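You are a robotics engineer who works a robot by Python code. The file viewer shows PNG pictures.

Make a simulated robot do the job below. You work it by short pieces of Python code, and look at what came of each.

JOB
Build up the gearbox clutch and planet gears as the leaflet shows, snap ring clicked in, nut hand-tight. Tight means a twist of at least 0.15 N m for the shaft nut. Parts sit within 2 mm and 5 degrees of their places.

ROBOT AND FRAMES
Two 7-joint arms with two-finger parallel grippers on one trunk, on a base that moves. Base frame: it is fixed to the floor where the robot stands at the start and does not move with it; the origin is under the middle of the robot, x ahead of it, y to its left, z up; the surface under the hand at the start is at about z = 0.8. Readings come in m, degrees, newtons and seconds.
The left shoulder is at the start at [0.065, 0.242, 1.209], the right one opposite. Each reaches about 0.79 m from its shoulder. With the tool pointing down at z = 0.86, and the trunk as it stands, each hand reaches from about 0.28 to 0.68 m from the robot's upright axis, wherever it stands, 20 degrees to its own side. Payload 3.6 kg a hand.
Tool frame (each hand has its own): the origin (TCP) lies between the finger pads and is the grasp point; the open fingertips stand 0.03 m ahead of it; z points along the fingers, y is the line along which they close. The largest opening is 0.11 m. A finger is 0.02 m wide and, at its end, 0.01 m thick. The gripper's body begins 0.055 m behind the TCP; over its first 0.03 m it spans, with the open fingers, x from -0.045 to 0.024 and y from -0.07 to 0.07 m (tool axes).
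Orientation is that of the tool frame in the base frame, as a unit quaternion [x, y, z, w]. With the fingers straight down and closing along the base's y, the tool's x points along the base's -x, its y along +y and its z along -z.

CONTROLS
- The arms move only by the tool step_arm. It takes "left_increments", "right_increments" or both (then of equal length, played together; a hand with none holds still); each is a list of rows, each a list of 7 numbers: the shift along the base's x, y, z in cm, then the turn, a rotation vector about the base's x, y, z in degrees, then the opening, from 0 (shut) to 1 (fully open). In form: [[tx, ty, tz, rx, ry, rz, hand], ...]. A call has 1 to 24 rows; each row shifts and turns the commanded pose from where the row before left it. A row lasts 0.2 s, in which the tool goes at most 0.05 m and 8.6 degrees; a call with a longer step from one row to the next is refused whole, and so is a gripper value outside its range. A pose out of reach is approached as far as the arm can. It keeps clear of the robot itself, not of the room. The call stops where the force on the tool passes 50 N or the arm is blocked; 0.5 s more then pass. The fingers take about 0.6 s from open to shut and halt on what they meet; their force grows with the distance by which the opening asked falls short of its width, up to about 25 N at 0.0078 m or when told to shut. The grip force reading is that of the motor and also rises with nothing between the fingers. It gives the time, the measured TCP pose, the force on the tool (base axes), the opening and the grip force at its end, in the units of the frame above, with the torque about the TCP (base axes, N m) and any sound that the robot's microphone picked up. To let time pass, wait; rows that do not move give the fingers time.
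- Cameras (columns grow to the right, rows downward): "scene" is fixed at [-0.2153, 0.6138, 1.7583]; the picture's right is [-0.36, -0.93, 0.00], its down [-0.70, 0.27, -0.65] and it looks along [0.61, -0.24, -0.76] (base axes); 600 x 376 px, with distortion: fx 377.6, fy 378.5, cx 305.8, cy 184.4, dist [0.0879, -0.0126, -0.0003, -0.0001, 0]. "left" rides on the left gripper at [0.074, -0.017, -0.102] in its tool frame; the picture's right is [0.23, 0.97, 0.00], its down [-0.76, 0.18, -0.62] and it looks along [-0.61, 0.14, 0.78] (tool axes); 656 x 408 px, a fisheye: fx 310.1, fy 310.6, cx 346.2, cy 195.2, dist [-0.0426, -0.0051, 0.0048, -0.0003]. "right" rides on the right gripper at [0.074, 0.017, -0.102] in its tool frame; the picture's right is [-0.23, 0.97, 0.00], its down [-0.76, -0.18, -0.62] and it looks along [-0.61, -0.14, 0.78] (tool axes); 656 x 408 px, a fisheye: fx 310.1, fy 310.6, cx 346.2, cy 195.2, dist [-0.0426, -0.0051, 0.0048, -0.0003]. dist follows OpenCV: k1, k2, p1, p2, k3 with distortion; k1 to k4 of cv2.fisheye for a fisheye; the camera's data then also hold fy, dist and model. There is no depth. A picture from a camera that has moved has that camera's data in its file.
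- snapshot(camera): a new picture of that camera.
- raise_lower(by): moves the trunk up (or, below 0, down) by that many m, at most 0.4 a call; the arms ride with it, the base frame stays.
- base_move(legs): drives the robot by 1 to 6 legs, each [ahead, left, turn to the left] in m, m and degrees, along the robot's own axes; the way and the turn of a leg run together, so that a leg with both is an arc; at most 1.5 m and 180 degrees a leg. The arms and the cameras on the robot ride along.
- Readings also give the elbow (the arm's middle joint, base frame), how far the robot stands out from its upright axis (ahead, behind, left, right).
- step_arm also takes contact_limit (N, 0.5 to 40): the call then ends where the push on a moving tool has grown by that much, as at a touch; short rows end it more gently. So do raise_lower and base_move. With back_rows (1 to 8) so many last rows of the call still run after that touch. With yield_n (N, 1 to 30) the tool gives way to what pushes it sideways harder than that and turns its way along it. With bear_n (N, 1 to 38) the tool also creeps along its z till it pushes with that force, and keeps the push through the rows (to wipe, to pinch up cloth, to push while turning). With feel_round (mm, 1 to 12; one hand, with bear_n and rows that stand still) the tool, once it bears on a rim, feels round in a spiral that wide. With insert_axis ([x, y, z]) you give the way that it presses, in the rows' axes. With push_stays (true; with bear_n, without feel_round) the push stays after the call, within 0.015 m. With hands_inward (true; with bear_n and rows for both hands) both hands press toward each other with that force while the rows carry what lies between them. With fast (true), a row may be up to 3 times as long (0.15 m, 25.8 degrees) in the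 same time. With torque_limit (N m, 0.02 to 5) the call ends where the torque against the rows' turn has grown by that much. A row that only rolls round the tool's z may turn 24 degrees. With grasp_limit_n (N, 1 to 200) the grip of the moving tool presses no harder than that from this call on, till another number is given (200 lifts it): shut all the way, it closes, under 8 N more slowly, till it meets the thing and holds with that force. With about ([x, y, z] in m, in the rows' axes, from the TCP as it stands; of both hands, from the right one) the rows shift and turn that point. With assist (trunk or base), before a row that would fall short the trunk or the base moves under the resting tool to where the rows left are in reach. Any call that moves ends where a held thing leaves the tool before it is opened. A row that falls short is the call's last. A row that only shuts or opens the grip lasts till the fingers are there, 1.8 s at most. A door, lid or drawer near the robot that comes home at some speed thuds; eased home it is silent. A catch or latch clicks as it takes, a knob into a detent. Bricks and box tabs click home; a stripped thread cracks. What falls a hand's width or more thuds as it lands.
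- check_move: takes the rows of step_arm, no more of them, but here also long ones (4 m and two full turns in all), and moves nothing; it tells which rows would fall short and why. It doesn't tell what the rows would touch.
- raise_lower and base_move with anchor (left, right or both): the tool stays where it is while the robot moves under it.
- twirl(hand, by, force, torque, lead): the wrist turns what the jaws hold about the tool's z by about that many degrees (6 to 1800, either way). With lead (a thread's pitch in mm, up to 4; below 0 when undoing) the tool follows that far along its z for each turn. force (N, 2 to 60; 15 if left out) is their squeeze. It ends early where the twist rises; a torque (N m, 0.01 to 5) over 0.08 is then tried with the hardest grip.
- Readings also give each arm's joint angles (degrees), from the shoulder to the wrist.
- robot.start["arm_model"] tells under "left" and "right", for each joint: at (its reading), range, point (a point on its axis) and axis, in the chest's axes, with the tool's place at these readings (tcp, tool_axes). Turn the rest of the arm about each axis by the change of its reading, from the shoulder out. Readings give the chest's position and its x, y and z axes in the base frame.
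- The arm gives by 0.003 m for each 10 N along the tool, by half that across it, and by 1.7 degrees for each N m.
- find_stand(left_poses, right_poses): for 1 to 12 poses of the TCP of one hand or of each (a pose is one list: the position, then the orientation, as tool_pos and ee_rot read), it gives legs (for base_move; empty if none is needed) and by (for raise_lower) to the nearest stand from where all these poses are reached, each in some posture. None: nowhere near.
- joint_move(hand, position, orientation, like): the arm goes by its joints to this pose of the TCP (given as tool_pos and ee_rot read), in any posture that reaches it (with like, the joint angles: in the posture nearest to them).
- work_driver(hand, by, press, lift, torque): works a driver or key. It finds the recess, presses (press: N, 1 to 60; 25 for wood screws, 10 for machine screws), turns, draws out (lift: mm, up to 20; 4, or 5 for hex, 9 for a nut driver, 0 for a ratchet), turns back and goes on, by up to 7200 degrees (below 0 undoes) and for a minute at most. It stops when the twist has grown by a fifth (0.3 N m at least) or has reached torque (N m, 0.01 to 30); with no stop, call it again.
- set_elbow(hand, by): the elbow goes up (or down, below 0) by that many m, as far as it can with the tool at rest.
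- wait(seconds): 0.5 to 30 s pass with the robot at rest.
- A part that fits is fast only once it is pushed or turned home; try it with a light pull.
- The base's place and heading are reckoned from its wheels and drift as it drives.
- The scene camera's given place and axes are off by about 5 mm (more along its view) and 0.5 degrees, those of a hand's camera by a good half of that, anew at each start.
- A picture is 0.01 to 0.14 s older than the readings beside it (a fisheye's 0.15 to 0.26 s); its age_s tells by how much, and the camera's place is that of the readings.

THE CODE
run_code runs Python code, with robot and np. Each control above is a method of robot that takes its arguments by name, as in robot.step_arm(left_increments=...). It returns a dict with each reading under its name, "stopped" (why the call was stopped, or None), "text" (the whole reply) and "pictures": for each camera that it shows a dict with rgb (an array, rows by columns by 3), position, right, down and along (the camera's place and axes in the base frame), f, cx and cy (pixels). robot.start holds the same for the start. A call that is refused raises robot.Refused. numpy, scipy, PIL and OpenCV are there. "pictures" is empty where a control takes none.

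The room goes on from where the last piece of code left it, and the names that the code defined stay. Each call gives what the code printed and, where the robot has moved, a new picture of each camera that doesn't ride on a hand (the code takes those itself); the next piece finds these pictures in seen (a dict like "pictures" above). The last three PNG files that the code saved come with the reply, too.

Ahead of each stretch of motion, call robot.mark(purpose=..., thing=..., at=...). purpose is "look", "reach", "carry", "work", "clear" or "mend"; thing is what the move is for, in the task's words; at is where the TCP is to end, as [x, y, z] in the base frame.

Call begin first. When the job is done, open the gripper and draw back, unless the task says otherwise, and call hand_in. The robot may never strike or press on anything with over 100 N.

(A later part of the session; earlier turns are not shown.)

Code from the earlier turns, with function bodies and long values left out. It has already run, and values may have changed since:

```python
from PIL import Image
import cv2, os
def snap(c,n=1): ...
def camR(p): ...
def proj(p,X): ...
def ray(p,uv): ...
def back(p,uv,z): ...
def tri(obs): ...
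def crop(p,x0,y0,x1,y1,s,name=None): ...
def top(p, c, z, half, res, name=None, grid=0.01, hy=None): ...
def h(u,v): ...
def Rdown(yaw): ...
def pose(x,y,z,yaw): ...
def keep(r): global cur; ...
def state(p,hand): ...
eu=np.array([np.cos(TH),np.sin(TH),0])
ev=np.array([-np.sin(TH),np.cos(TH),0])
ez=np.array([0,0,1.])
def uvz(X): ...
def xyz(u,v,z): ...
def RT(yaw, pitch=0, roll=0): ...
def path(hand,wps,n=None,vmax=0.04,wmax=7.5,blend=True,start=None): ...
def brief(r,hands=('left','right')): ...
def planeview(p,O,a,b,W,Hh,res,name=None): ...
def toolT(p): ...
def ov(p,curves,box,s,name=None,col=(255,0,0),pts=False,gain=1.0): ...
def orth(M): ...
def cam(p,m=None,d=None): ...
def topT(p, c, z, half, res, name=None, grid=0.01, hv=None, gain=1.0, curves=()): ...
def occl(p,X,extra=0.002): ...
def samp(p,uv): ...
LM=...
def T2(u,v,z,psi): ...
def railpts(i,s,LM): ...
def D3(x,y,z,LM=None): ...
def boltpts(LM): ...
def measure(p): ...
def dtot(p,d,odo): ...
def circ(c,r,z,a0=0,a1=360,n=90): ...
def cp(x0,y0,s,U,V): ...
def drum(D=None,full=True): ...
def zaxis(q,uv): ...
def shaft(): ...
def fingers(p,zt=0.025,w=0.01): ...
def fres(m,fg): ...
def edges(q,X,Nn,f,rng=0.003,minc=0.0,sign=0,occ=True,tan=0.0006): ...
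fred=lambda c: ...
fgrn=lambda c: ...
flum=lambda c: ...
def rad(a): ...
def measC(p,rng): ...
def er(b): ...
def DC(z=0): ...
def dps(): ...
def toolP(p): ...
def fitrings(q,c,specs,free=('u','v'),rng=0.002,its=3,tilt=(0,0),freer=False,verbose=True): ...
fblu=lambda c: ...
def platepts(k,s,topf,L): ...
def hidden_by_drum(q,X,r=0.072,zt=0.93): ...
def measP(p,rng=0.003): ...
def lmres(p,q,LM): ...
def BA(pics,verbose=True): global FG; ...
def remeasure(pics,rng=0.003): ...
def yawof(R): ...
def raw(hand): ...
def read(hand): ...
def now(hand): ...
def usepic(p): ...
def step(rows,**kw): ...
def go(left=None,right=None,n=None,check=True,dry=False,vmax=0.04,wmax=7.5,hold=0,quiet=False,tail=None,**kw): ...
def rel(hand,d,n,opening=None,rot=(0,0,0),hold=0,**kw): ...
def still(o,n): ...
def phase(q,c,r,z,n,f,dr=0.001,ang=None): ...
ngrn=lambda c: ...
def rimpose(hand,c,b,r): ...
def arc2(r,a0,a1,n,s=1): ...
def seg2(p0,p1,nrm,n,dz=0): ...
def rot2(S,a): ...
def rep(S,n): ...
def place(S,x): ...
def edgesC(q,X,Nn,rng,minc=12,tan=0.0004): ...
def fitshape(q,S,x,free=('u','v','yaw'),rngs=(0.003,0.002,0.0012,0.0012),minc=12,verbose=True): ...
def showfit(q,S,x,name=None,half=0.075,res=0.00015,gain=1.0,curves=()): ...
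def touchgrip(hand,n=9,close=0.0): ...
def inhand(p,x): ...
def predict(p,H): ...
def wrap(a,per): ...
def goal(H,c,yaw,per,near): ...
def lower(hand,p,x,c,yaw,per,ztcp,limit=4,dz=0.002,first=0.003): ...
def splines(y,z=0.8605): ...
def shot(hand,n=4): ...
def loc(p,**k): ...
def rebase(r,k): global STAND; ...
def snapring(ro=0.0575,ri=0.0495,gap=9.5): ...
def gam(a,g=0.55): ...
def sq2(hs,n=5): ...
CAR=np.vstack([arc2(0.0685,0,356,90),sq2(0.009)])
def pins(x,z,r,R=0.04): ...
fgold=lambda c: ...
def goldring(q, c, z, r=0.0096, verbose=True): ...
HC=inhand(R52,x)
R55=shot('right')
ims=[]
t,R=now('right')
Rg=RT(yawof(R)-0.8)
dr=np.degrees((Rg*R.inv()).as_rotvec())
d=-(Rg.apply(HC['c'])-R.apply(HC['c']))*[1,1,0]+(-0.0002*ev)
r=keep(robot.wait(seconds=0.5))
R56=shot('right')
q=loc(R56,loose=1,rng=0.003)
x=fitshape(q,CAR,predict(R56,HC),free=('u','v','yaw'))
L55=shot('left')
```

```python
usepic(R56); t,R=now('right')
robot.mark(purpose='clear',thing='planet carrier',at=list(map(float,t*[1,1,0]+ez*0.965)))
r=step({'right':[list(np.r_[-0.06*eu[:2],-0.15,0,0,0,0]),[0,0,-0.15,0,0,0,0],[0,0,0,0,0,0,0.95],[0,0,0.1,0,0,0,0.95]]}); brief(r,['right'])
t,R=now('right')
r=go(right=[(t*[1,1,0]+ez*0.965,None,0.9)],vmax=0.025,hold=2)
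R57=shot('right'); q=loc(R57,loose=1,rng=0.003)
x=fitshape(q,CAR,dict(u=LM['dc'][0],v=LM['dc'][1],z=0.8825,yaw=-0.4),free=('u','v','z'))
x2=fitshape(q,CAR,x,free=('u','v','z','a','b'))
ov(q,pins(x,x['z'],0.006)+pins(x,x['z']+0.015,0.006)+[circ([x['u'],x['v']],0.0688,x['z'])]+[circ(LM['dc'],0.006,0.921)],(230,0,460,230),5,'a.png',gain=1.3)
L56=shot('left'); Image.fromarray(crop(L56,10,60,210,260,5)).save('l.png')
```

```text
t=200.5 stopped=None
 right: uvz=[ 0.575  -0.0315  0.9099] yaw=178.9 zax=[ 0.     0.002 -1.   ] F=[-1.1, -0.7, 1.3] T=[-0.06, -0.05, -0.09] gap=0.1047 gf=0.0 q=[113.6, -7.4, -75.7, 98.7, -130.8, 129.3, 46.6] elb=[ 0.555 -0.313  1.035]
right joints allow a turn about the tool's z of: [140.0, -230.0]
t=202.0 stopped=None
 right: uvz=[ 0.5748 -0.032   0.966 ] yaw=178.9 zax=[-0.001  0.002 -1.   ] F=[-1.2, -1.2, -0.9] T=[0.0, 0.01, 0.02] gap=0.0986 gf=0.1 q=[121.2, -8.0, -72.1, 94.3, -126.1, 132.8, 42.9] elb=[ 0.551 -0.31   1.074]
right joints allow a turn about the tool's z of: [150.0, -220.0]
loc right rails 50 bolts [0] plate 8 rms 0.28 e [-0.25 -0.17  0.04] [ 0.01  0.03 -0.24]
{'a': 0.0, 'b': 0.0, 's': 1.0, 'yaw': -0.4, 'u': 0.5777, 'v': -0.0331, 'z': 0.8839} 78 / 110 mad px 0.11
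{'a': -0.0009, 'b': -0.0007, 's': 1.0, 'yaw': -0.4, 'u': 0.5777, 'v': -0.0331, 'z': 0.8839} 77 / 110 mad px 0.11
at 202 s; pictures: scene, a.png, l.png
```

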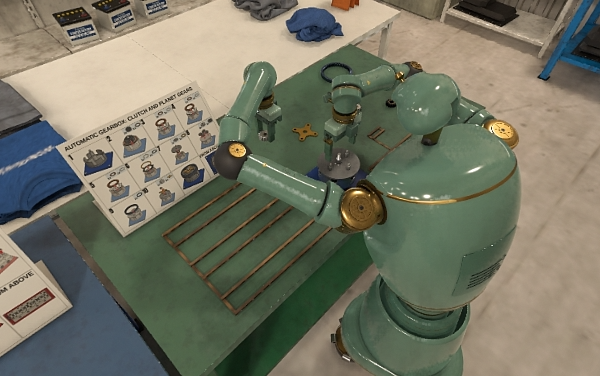

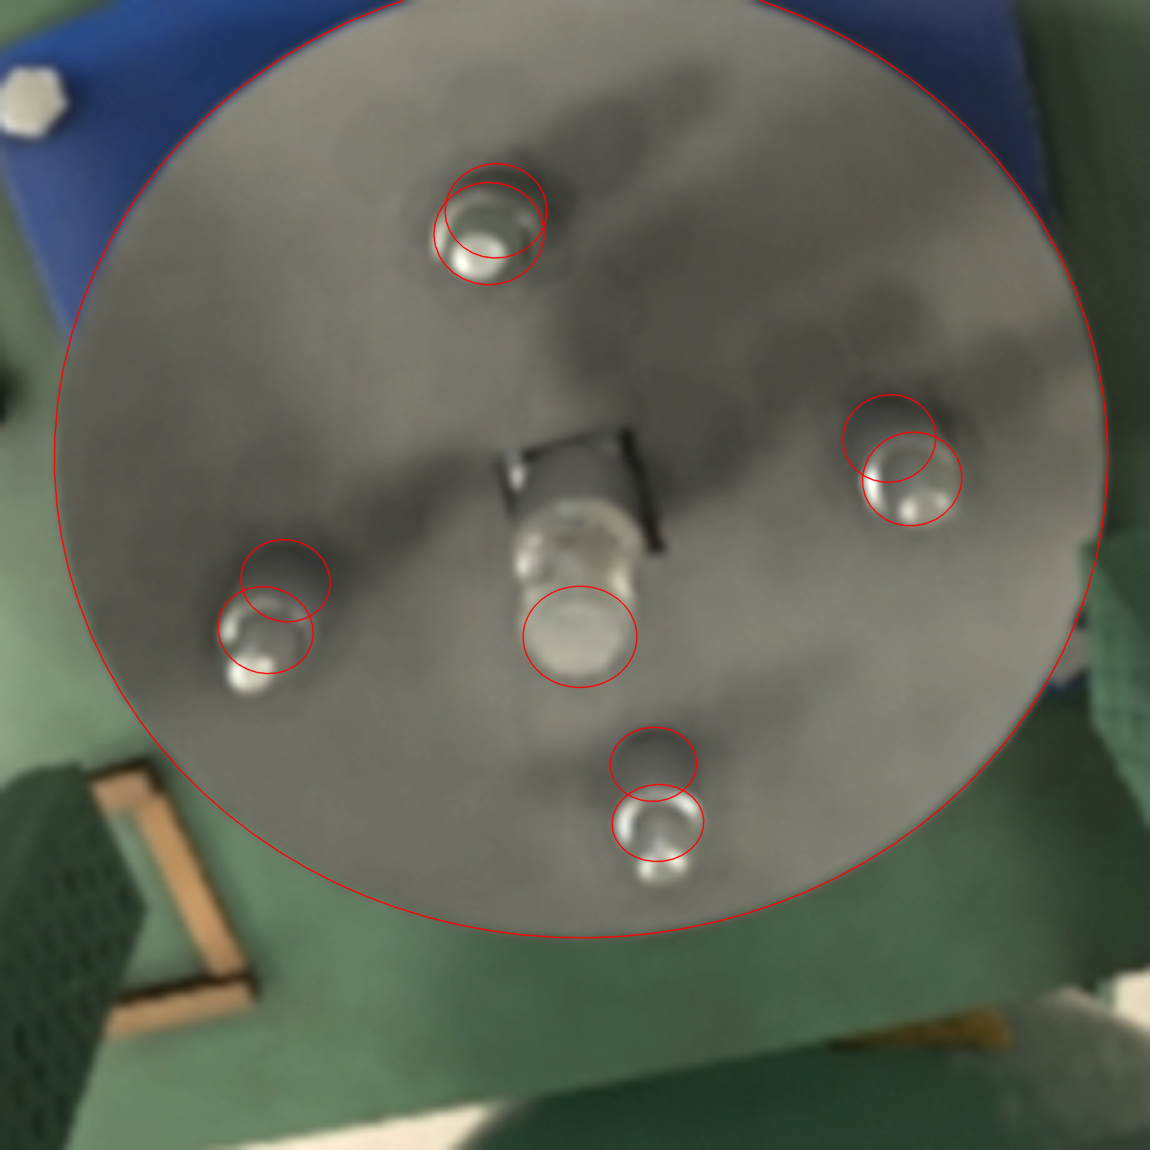

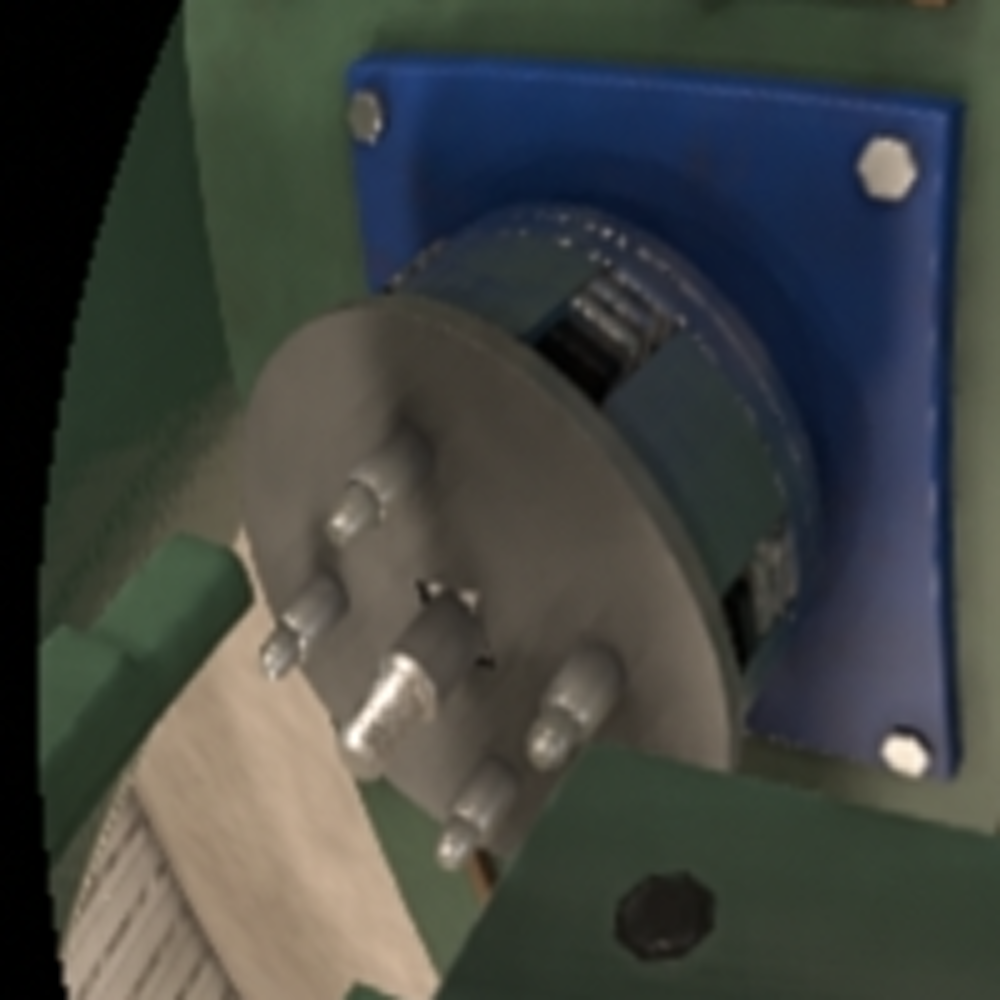

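```python
ql=loc(L56,loose=1,rng=0.003); qr=cam(R57)
for z in (0.882,0.883,0.884,0.885):
    x0=dict(u=0.5775,v=-0.033,z=z,yaw=-0.4)
    print(z); fitshape(qr,CAR,x0,free=('u','v','s')); fitshape(ql,CAR,x0,free=('u','v','s'))
c=[0.5777,-0.0331]
a=ov(ql,[circ(c,0.0685,0.8839),circ(c,0.0685,0.8765,-30,120)]+drum(full=False),(40,90,180,230),8,'a.png',gain=1.4)
Image.fromarray(np.clip(crop(L56,40,90,180,230,8)*1.4,0,255).astype(np.uint8)).save('b.png')
# side profile of the rim: brightness along z at r=68.5
import matplotlib
```

```text
loc left rails 22 bolts [0] plate 20 rms 0.5 e [ 0.1   0.12 -0.84] [-0.01 -0.12 -0.21]
0.882
{'a': 0.0, 'b': 0.0, 's': 1.0105, 'yaw': -0.4, 'u': 0.577, 'v': -0.0329, 'z': 0.882} 77 / 110 mad px 0.1
{'a': 0.0, 'b': 0.0, 's': 1.0112, 'yaw': -0.4, 'u': 0.5764, 'v': -0.0342, 'z': 0.882} 30 / 110 mad px 0.08
0.883
{'a': 0.0, 'b': 0.0, 's': 1.0051, 'yaw': -0.4, 'u': 0.5774, 'v': -0.033, 'z': 0.883} 77 / 110 mad px 0.1
{'a': 0.0, 'b': 0.0, 's': 1.0058, 'yaw': -0.4, 'u': 0.5775, 'v': -0.0331, 'z': 0.883} 31 / 110 mad px 0.08
0.884
{'a': 0.0, 'b': 0.0, 's': 0.9997, 'yaw': -0.4, 'u': 0.5777, 'v': -0.0331, 'z': 0.884} 78 / 110 mad px 0.11
{'a': 0.0, 'b': 0.0, 's': 1.0001, 'yaw': -0.4, 'u': 0.5785, 'v': -0.0321, 'z': 0.884} 31 / 110 mad px 0.09
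0.885
{'a': 0.0, 'b': 0.0, 's': 0.9943, 'yaw': -0.4, 'u': 0.5781, 'v': -0.0332, 'z': 0.885} 78 / 110 mad px 0.11
{'a': 0.0, 'b': 0.0, 's': 1.002, 'yaw': -0.4, 'u': 0.5794, 'v': -0.0318, 'z': 0.885} 30 / 110 mad px 0.1
Traceback (most recent call last):
  File "code87", line 10, in <module>
    import matplotlib
ModuleNotFoundError: No module named 'matplotlib'
at 202 s; pictures: a.png, b.png
```

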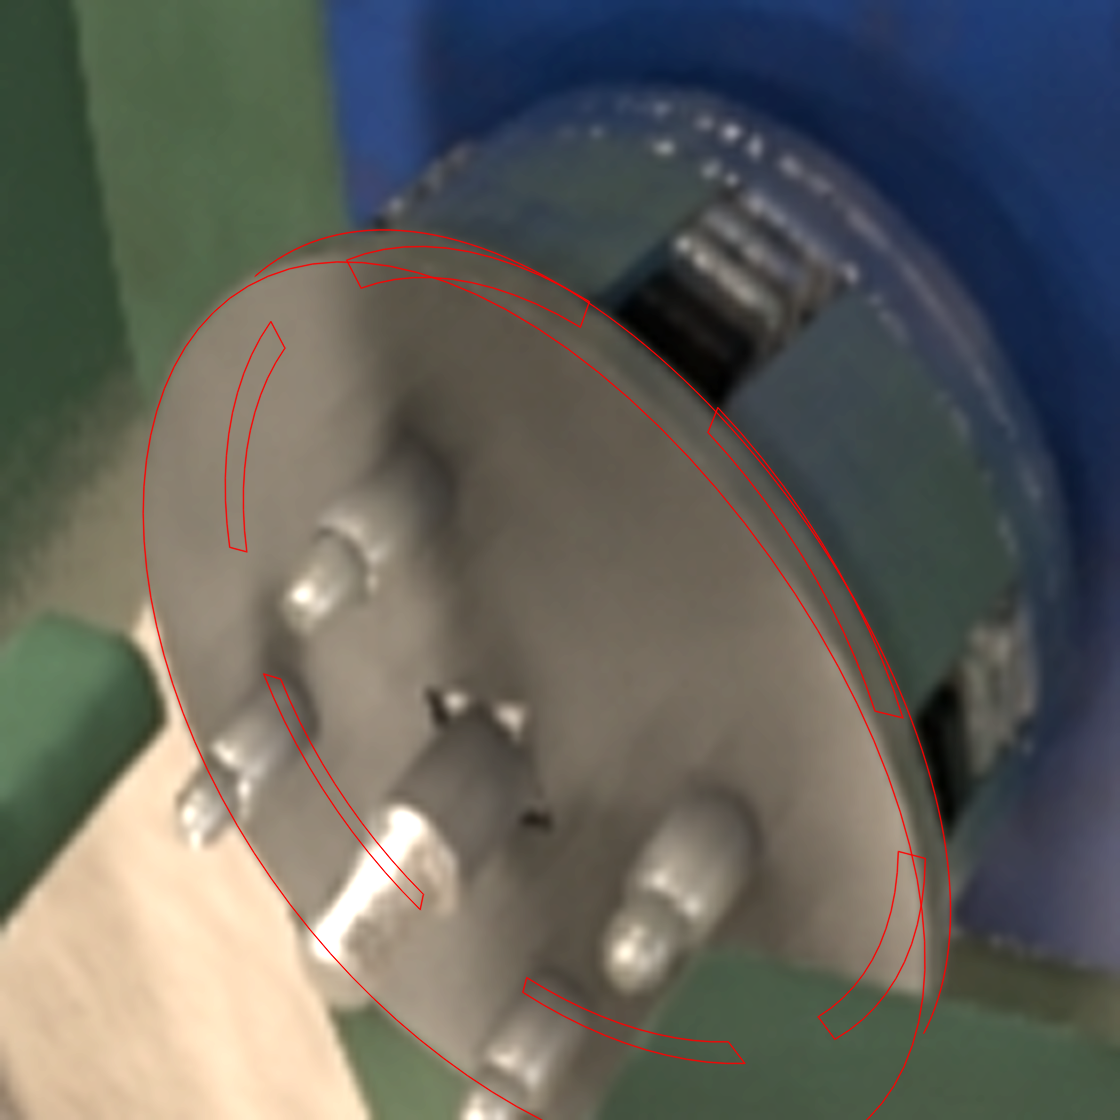

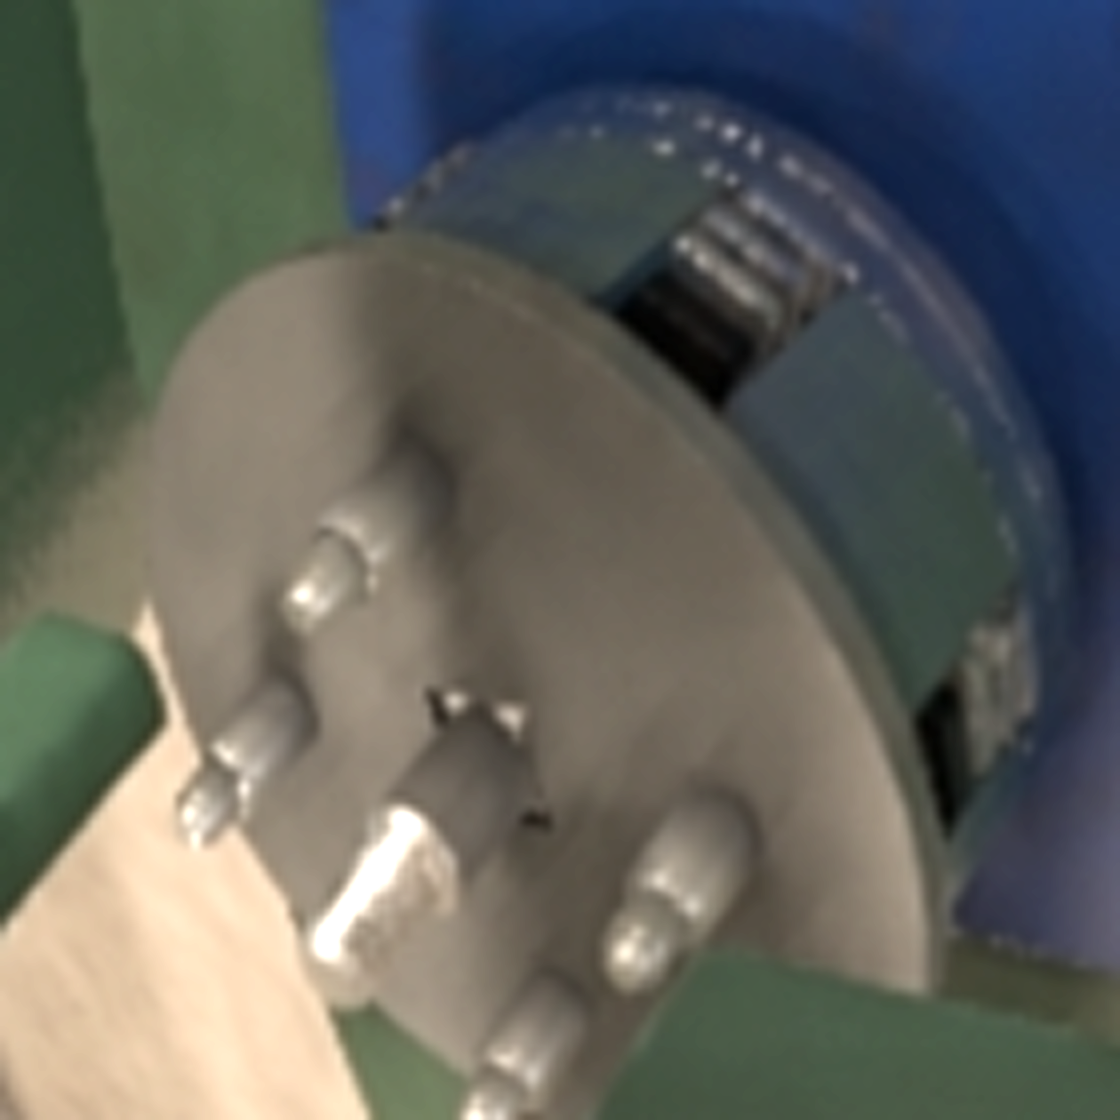

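```python
usepic(R57); CC=np.array([0.5774,-0.0330]); ZC=0.883
robot.mark(purpose='reach',thing='sun gear',at=list(map(float,xyz(0.68,-0.487,0.8325))))
Rw=[(xyz(0.605,-0.17,0.965),RT(-168),0.75),(xyz(0.67,-0.45,0.915),RT(-138),0.6),(xyz(0.68,-0.487,0.885),RT(-135),0.58)]
r=go(right=Rw,hold=2)
R58=shot('right'); q=loc(R58,loose=1,rng=0.003)
Image.fromarray(cv2.resize(R58['rgb'],None,fx=2,fy=2,interpolation=cv2.INTER_CUBIC)).save('r.png')
topT(q,[0.68,-0.487],0.817,0.04,0.0001,'b.png',gain=2)
```

```text
t=205.3 stopped=None
 right: uvz=[ 0.6789 -0.4857  0.8846] yaw=-134.5 zax=[-0.005  0.003 -1.   ] F=[0.4, 0.2, -0.3] T=[-0.02, 0.0, 0.01] gap=0.0644 gf=0.0 q=[121.4, 49.1, -95.0, 86.2, -121.1, 115.7, -61.9] elb=[ 0.403 -0.566  1.049]
right joints allow a turn about the tool's z of: [250.0, -110.0]
loc right rails 46 bolts [] plate 0 rms 0.3 e [-2.3   1.95  1.36] [ 0.26  0.03 -0.07]
at 205 s; pictures: scene, r.png, b.png
```

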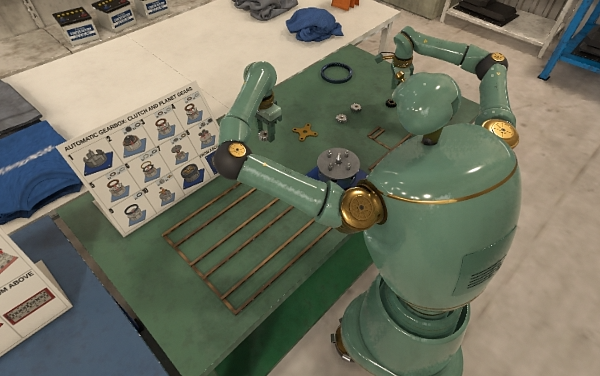

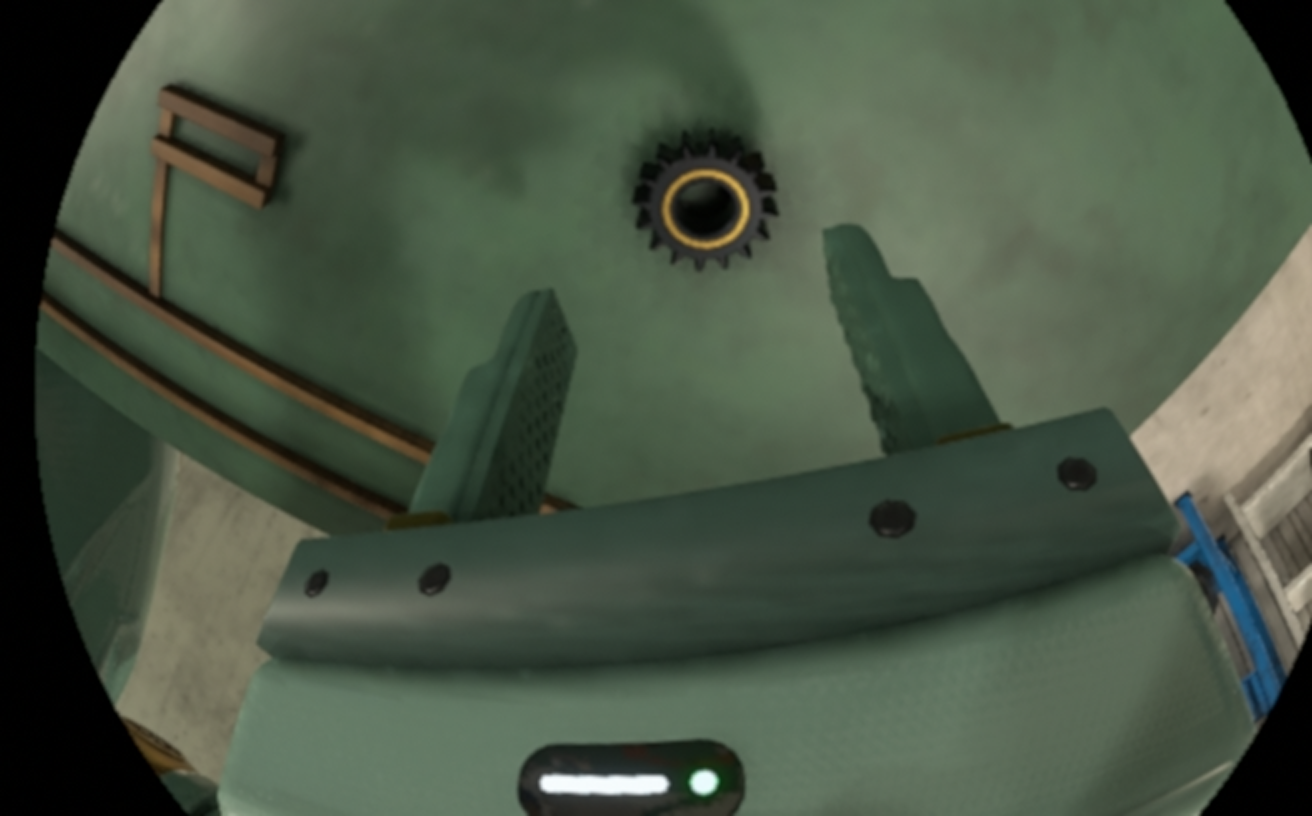

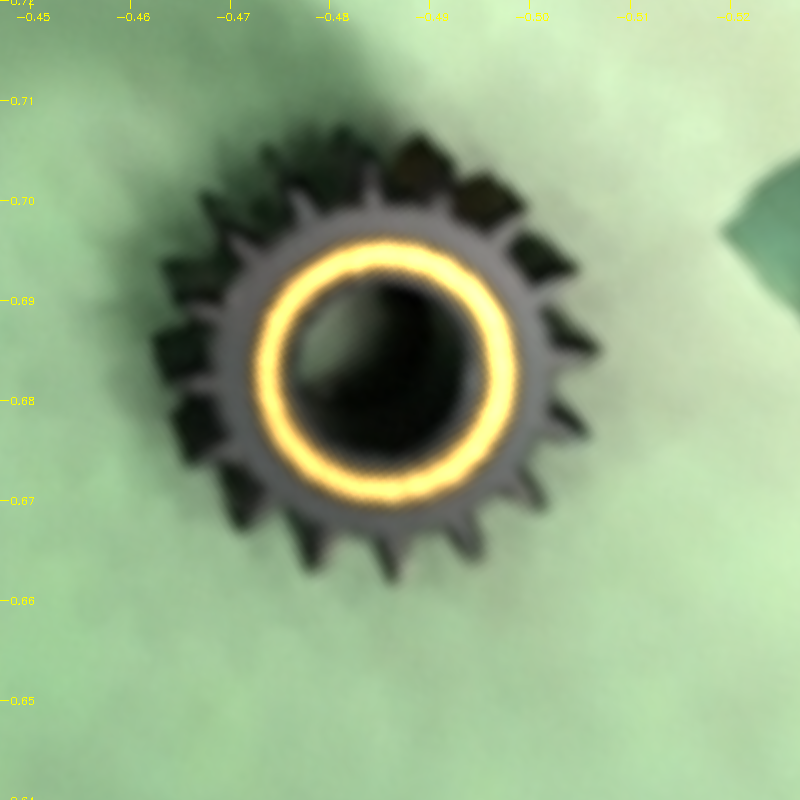

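```python
def gphase(q,c,z,r=0.0185,f=None,ang=None):
    f=f or (lambda c_:(c_[...,0]+c_[...,2]-c_[...,1])/255)
    return phase(q,c,r,z,16,f,dr=0.0007,ang=ang)
cs,rr=goldring(q,[0.683,-0.4856],0.817,r=0.0117)
for ang in (np.arange(-45,135),np.arange(135,315),None):
    print(np.round(gphase(q,cs,0.817,ang=ang),2),np.round(phase(q,cs,0.019,0.817,16,ngrn,ang=ang),2))
def teeth(c,z,ph,n=16,r0=0.0165,r1=0.0215): return [np.array([xyz(c[0],c[1],z)+r*er(ph+360/n*k) for r in (r0,r1)]) for k in range(n)]
topT(q,cs,0.817,0.03,0.00006,'b.png',gain=2,curves=teeth(cs,0.817,4.0));
```

```text
gold [ 0.6828 -0.4855] r 11.57 60 mad mm 0.06
[4.17 2.45] [3.92 2.57]
[-4.18  0.2 ] [3.57 2.24]
[3.71 0.49] [3.85 1.9 ]
at 205 s; pictures: b.png
```

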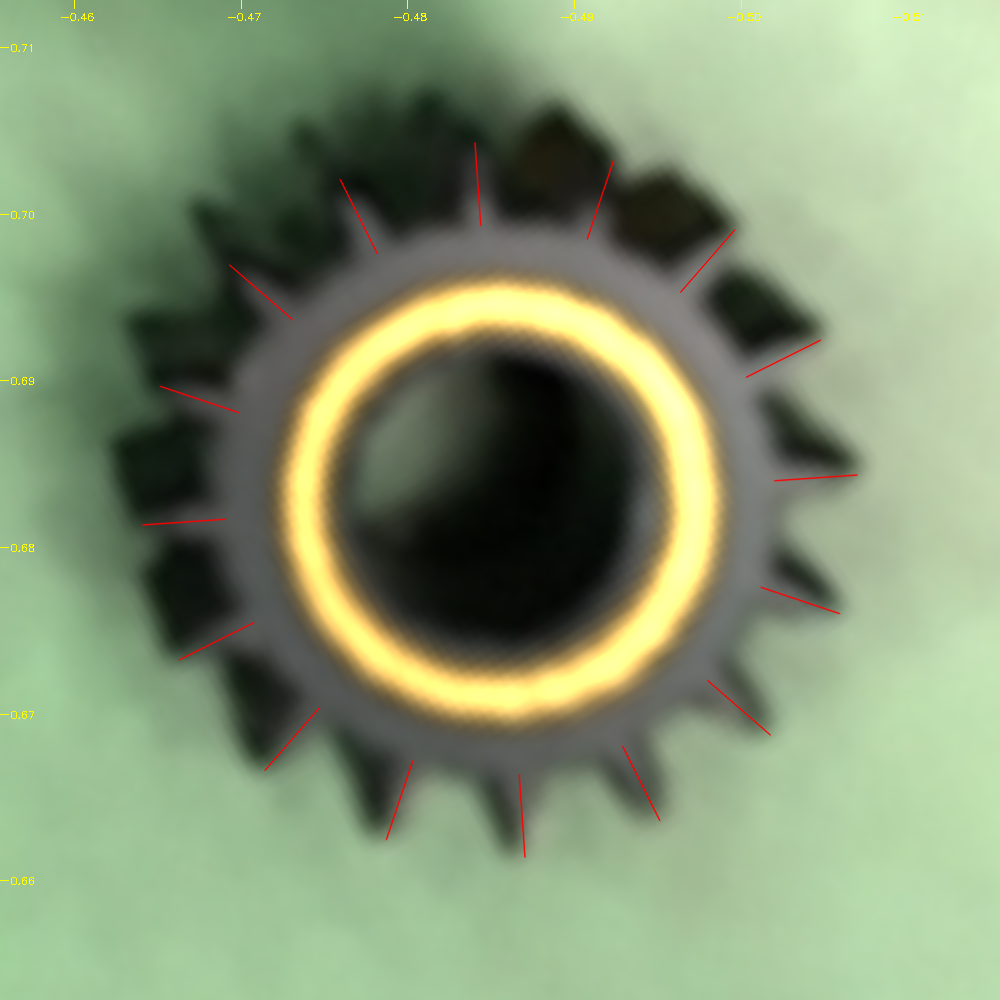

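```python
def pickgear(hand,p,c,ph,near,zt=0.8328,zoff=None):
    usepic(p); y=near+wrap(ph+11.25-near,22.5); t=now(hand)[0]; dz=t[2]-read(hand)[0][2]; print('yaw',y,'dz',dz)
    W=[(xyz(*c,0.858+dz),RT(y),0.55),(xyz(*c,zt+dz),RT(y),0.49)]
    return go(**{hand:W},vmax=0.012,tail={hand:still(0.47,1)+still(0,4)})
r=pickgear('right',R58,cs,4.0,-140)
R59=shot('right'); q=cam(R59); t=uvz(toolP(R59)[0]); c,rr=goldring(q,t[:2],t[2]-0.0165,r=0.0117)
ph=gphase(q,c,t[2]-0.0165,ang=np.arange(-45,135)); print(ph,t)
topT(q,c,t[2]-0.0165,0.035,0.00007,'b.png',gain=2,curves=teeth(c,t[2]-0.0165,ph[0]));
```

```text
yaw -142.25 dz 0.0016755769760682382
t=208.5 stopped=None
 right: uvz=[ 0.6848 -0.4857  0.8327] yaw=-142.0 zax=[-0.006 -0.003 -1.   ] F=[0.4, 0.8, 0.2] T=[-0.01, 0.0, 0.02] gap=0.0428 gf=25.1 q=[114.3, 48.7, -93.7, 85.8, -122.5, 109.6, -51.5] elb=[ 0.405 -0.566  1.022]
right joints allow a turn about the tool's z of: [240.0, -120.0]
gold [ 0.6829 -0.4853] r 11.74 60 mad mm 0.09
(np.float64(4.8944457661740834), np.float64(0.9054974390252258)) [ 0.6832375  -0.48556696  0.83412046]
at 209 s; pictures: scene, b.png
```

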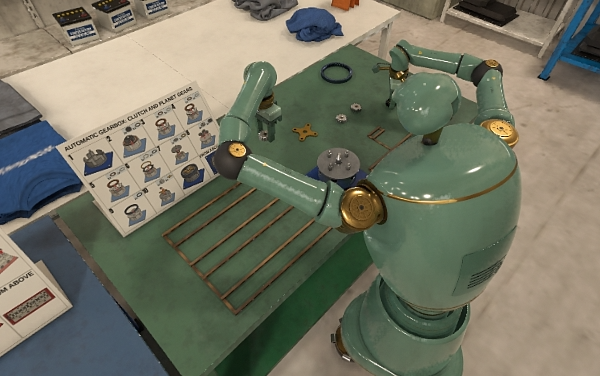

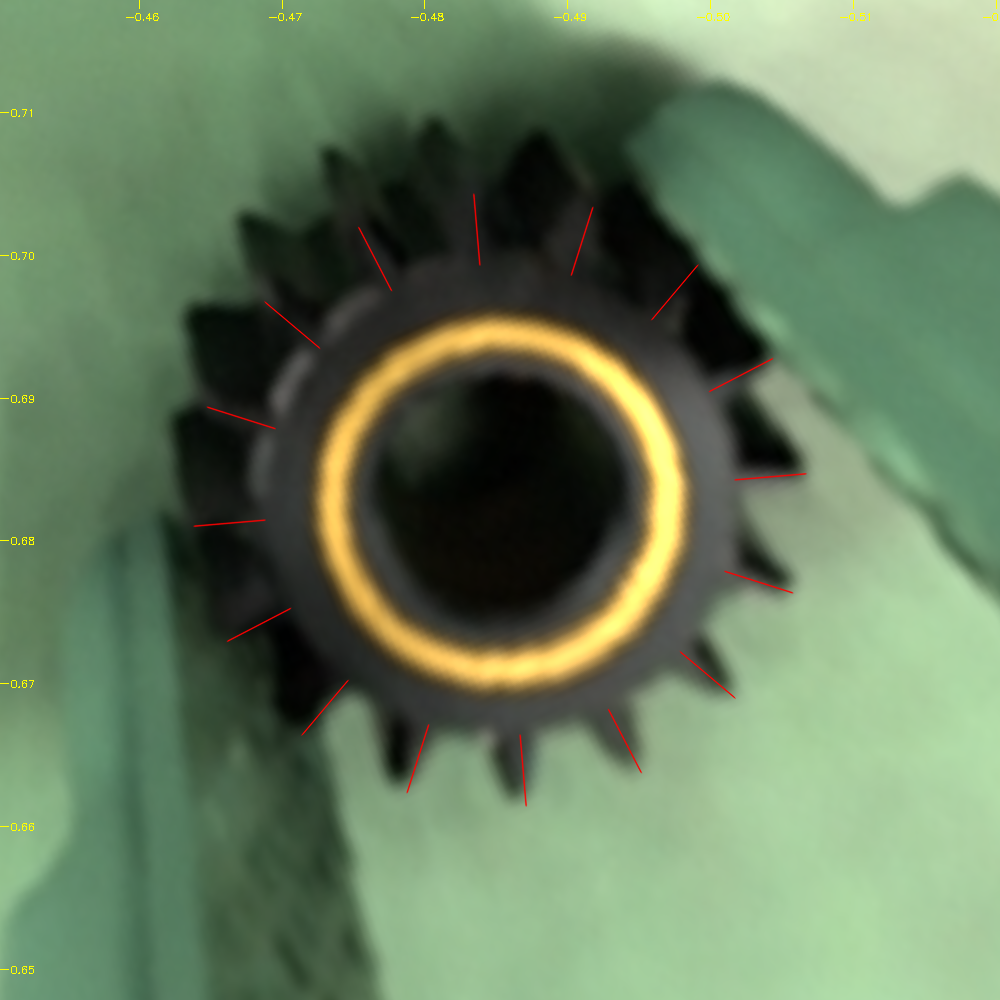

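```python
def gearinhand(p,dz,r):
    q=cam(p); t=uvz(toolP(p)[0]); c,rr=goldring(q,t[:2],t[2]-dz,r=r); return dict(u=c[0],v=c[1],z=t[2]-dz,yaw=yawof(toolP(p)[1])+11.25)
HS=inhand(R59,gearinhand(R59,0.0158,0.0117)); print(HS)
g,Rg=goal(HS,LM['dc'],-0.4,22.5,-146); print(yawof(Rg))
t=now('right')[0]
robot.mark(purpose='carry',thing='sun gear',at=list(map(float,g+ez*0.913)))
Rw=[(t+ez*0.04,None,0),(xyz(0.61,-0.17,0.965),Rg,0),(g+ez*0.962,Rg,0)]
r=go(right=Rw,hold=2)
R60=shot('right'); q=loc(R60,loose=1,rng=0.003); x=gearinhand(R60,0.0158,0.0117); print(x,LM['dc'])
ov(q,[circ(LM['dc'],0.006,0.921),circ(CC,0.0689,ZC)]+pins(dict(u=CC[0],v=CC[1],yaw=-0.4),ZC+0.015,0.006),(230,0,460,230),5,'a.png',gain=1.3);
```

```text
gold [ 0.6832 -0.4851] r 11.67 60 mad mm 0.09
{'c': array([ 0.00032793, -0.00037575,  0.01579972]), 'dy': np.float64(11.25)}
-146.65
t=211.9 stopped=None
 right: uvz=[ 0.5773 -0.0351  0.9615] yaw=-146.5 zax=[ 0.004 -0.004 -1.   ] F=[0.2, 0.2, -1.8] T=[0.02, 0.0, 0.02] gap=0.0428 gf=24.7 q=[123.9, -6.6, -75.0, 95.0, -120.5, 127.5, 11.0] elb=[ 0.545 -0.314  1.086]
right joints allow a turn about the tool's z of: [180.0, -180.0]
loc right rails 22 bolts [1] plate 9 rms 0.22 e [ 0.39 -2.12 -0.24] [-0.39 -0.18 -0.24]
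gold [ 0.5773 -0.0353] r 11.54 60 mad mm 0.05
{'u': np.float64(0.5773274311656431), 'v': np.float64(-0.03533433692802991), 'z': np.float64(0.9458557333291175), 'yaw': np.float64(-135.60661470005027)} [ 0.57685681 -0.03272296]
at 212 s; pictures: scene, a.png
```

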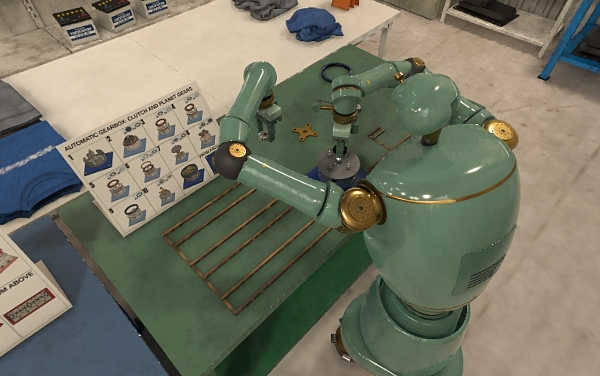

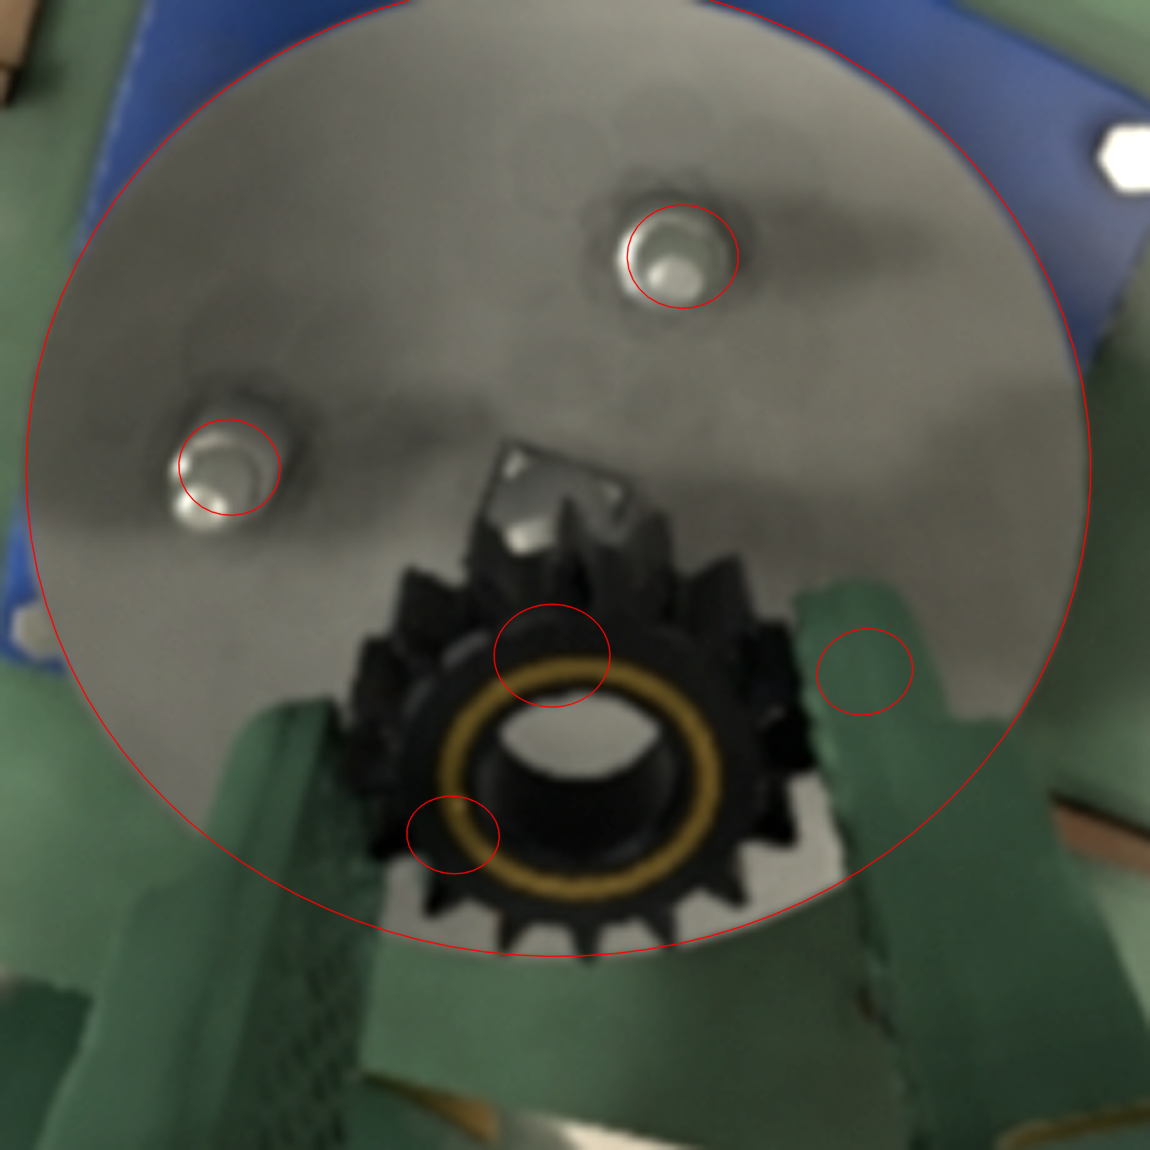

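```python
RIM=arc2(0.0689,0,357,120)
def locC(p,ang=None,verbose=True):
    q=loc(p,loose=1,rng=0.003); x=fitshape(q,RIM,dict(u=CC[0],v=CC[1],z=ZC,yaw=0),free=('u','v'),rngs=(0.002,0.0012,0.0012),verbose=verbose)
    p['d'][:3]-=xyz(x['u']-CC[0],x['v']-CC[1],0); return cam(p)
q=locC(R60); x=gearinhand(R60,0.0158,0.0117); print(x)
SC=np.array([0.5770,-0.0327])
r=lower('right',R60,x,SC,-0.4,22.5,0.9365,limit=4,dz=0.004,first=0.002)
keep(robot.wait(seconds=0.5))
R61=shot('right'); q=locC(R61); x=gearinhand(R61,0.0158,0.0117); print(x,SC)
ov(q,[circ(SC,0.006,0.921),circ(CC,0.0689,ZC)]+pins(dict(u=CC[0],v=CC[1],yaw=-0.4),ZC+0.015,0.006),(230,20,460,250),5,'a.png',gain=1.3);
```

```text
loc right rails 22 bolts [1] plate 9 rms 0.22 e [ 0.39 -2.12 -0.24] [-0.39 -0.18 -0.24]
{'a': 0.0, 'b': 0.0, 's': 1.0, 'yaw': 0.0, 'u': 0.5766, 'v': -0.0327, 'z': 0.883} 70 / 120 mad px 0.18
gold [ 0.5781 -0.0357] r 11.54 60 mad mm 0.05
{'u': np.float64(0.578086211064552), 'v': np.float64(-0.03566218829886228), 'z': np.float64(0.9458557333291175), 'yaw': np.float64(-135.60661470005027)}
corr [-1.08  2.96  0.  ] 0.21
t=213.8 stopped=None
 right: uvz=[ 0.577  -0.0322  0.9355] yaw=-146.1 zax=[ 0.002 -0.002 -1.   ] F=[-0.4, 0.3, -1.4] T=[0.01, 0.01, -0.01] gap=0.0428 gf=25.7 q=[121.0, -6.9, -76.9, 96.6, -121.8, 125.1, 12.9] elb=[ 0.55  -0.312  1.069]
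right joints allow a turn about the tool's z of: [180.0, -190.0]
loc right rails 21 bolts [1] plate 8 rms 0.25 e [-0.05  0.07 -0.12] [0.07 0.08 0.16]
{'a': 0.0, 'b': 0.0, 's': 1.0, 'yaw': 0.0, 'u': 0.5767, 'v': -0.0328, 'z': 0.883} 74 / 120 mad px 0.16
gold [ 0.5776 -0.0326] r 11.58 60 mad mm 0.06
{'u': np.float64(0.5776109847084592), 'v': np.float64(-0.03263528917586917), 'z': np.float64(0.9203831725980764), 'yaw': np.float64(-135.1275695406393)} [ 0.577  -0.0327]
at 214 s; pictures: scene, a.png
```

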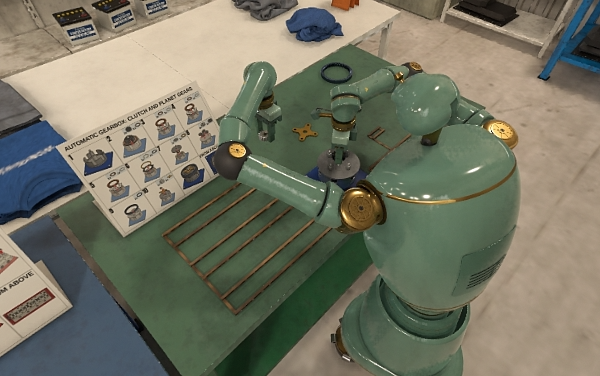

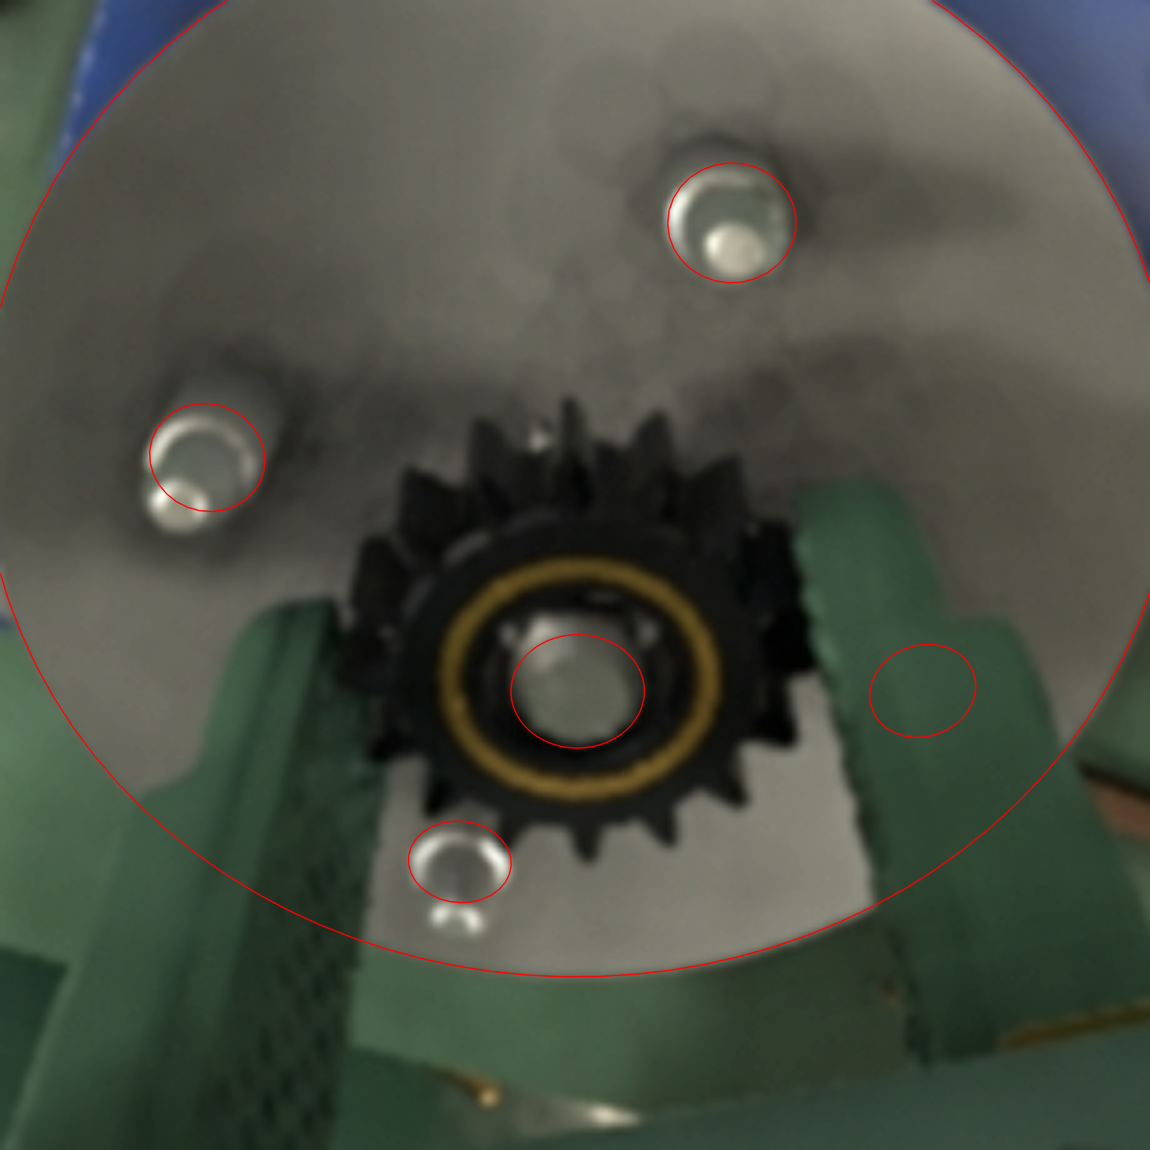

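```python
r=lower('right',R61,x,SC+[0.0,0.0002],-0.3,22.5,0.9095,limit=5,dz=0.002,first=0.001)
r=keep(robot.wait(seconds=0.5)); brief(r,['right'])
R62=shot('right'); q=locC(R62); x=gearinhand(R62,0.0158,0.0117); print(x,SC)
ov(q,[circ(SC,0.006,0.921),circ(CC,0.0689,ZC)]+pins(dict(u=CC[0],v=CC[1],yaw=-0.4),ZC+0.015,0.006),(230,20,460,250),5,'a.png',gain=1.3);
```

```text
corr [-0.61  0.14  0.  ] -0.17
t=217.6 stopped=stopped in row 14 (right hand): the force on the tool changed by as much as was asked; the commanded pose now lies on the row's line, as far along as the tool got
 right: uvz=[ 0.5752 -0.031   0.9131] yaw=-146.1 zax=[ 0.002 -0.002 -1.   ] F=[2.9, 0.3, -0.8] T=[0.03, -0.08, -0.01] gap=0.0428 gf=25.1 q=[118.4, -6.8, -78.6, 98.4, -123.2, 123.1, 14.9] elb=[ 0.55  -0.316  1.056]
right joints allow a turn about the tool's z of: [180.0, -190.0]
stopped in row 14 (right hand): the force on the tool changed by as much as was asked; the commanded pose now lies on the row's line, as far along as the tool got
t=218.2 stopped=None
 right: uvz=[ 0.5752 -0.031   0.9131] yaw=-146.1 zax=[ 0.002 -0.002 -1.   ] F=[2.6, 0.3, -0.6] T=[0.02, -0.1, -0.03] gap=0.0428 gf=24.4 q=[118.4, -6.7, -78.6, 98.4, -123.1, 123.1, 14.9] elb=[ 0.55  -0.316  1.056]
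loc right rails 20 bolts [] plate 7 rms 0.32 e [ 0.84 -1.35 -0.21] [-0.14  0.   -0.11]
{'a': 0.0, 'b': 0.0, 's': 1.0, 'yaw': 0.0, 'u': 0.5766, 'v': -0.0323, 'z': 0.883} 56 / 120 mad px 0.33
gold [ 0.5768 -0.0327] r 11.55 54 mad mm 0.07
{'u': np.float64(0.5768320771491466), 'v': np.float64(-0.032680702842381636), 'z': np.float64(0.8970877853380049), 'yaw': np.float64(-134.92340139824316)} [ 0.577  -0.0327]
at 218 s; pictures: scene, a.png
```

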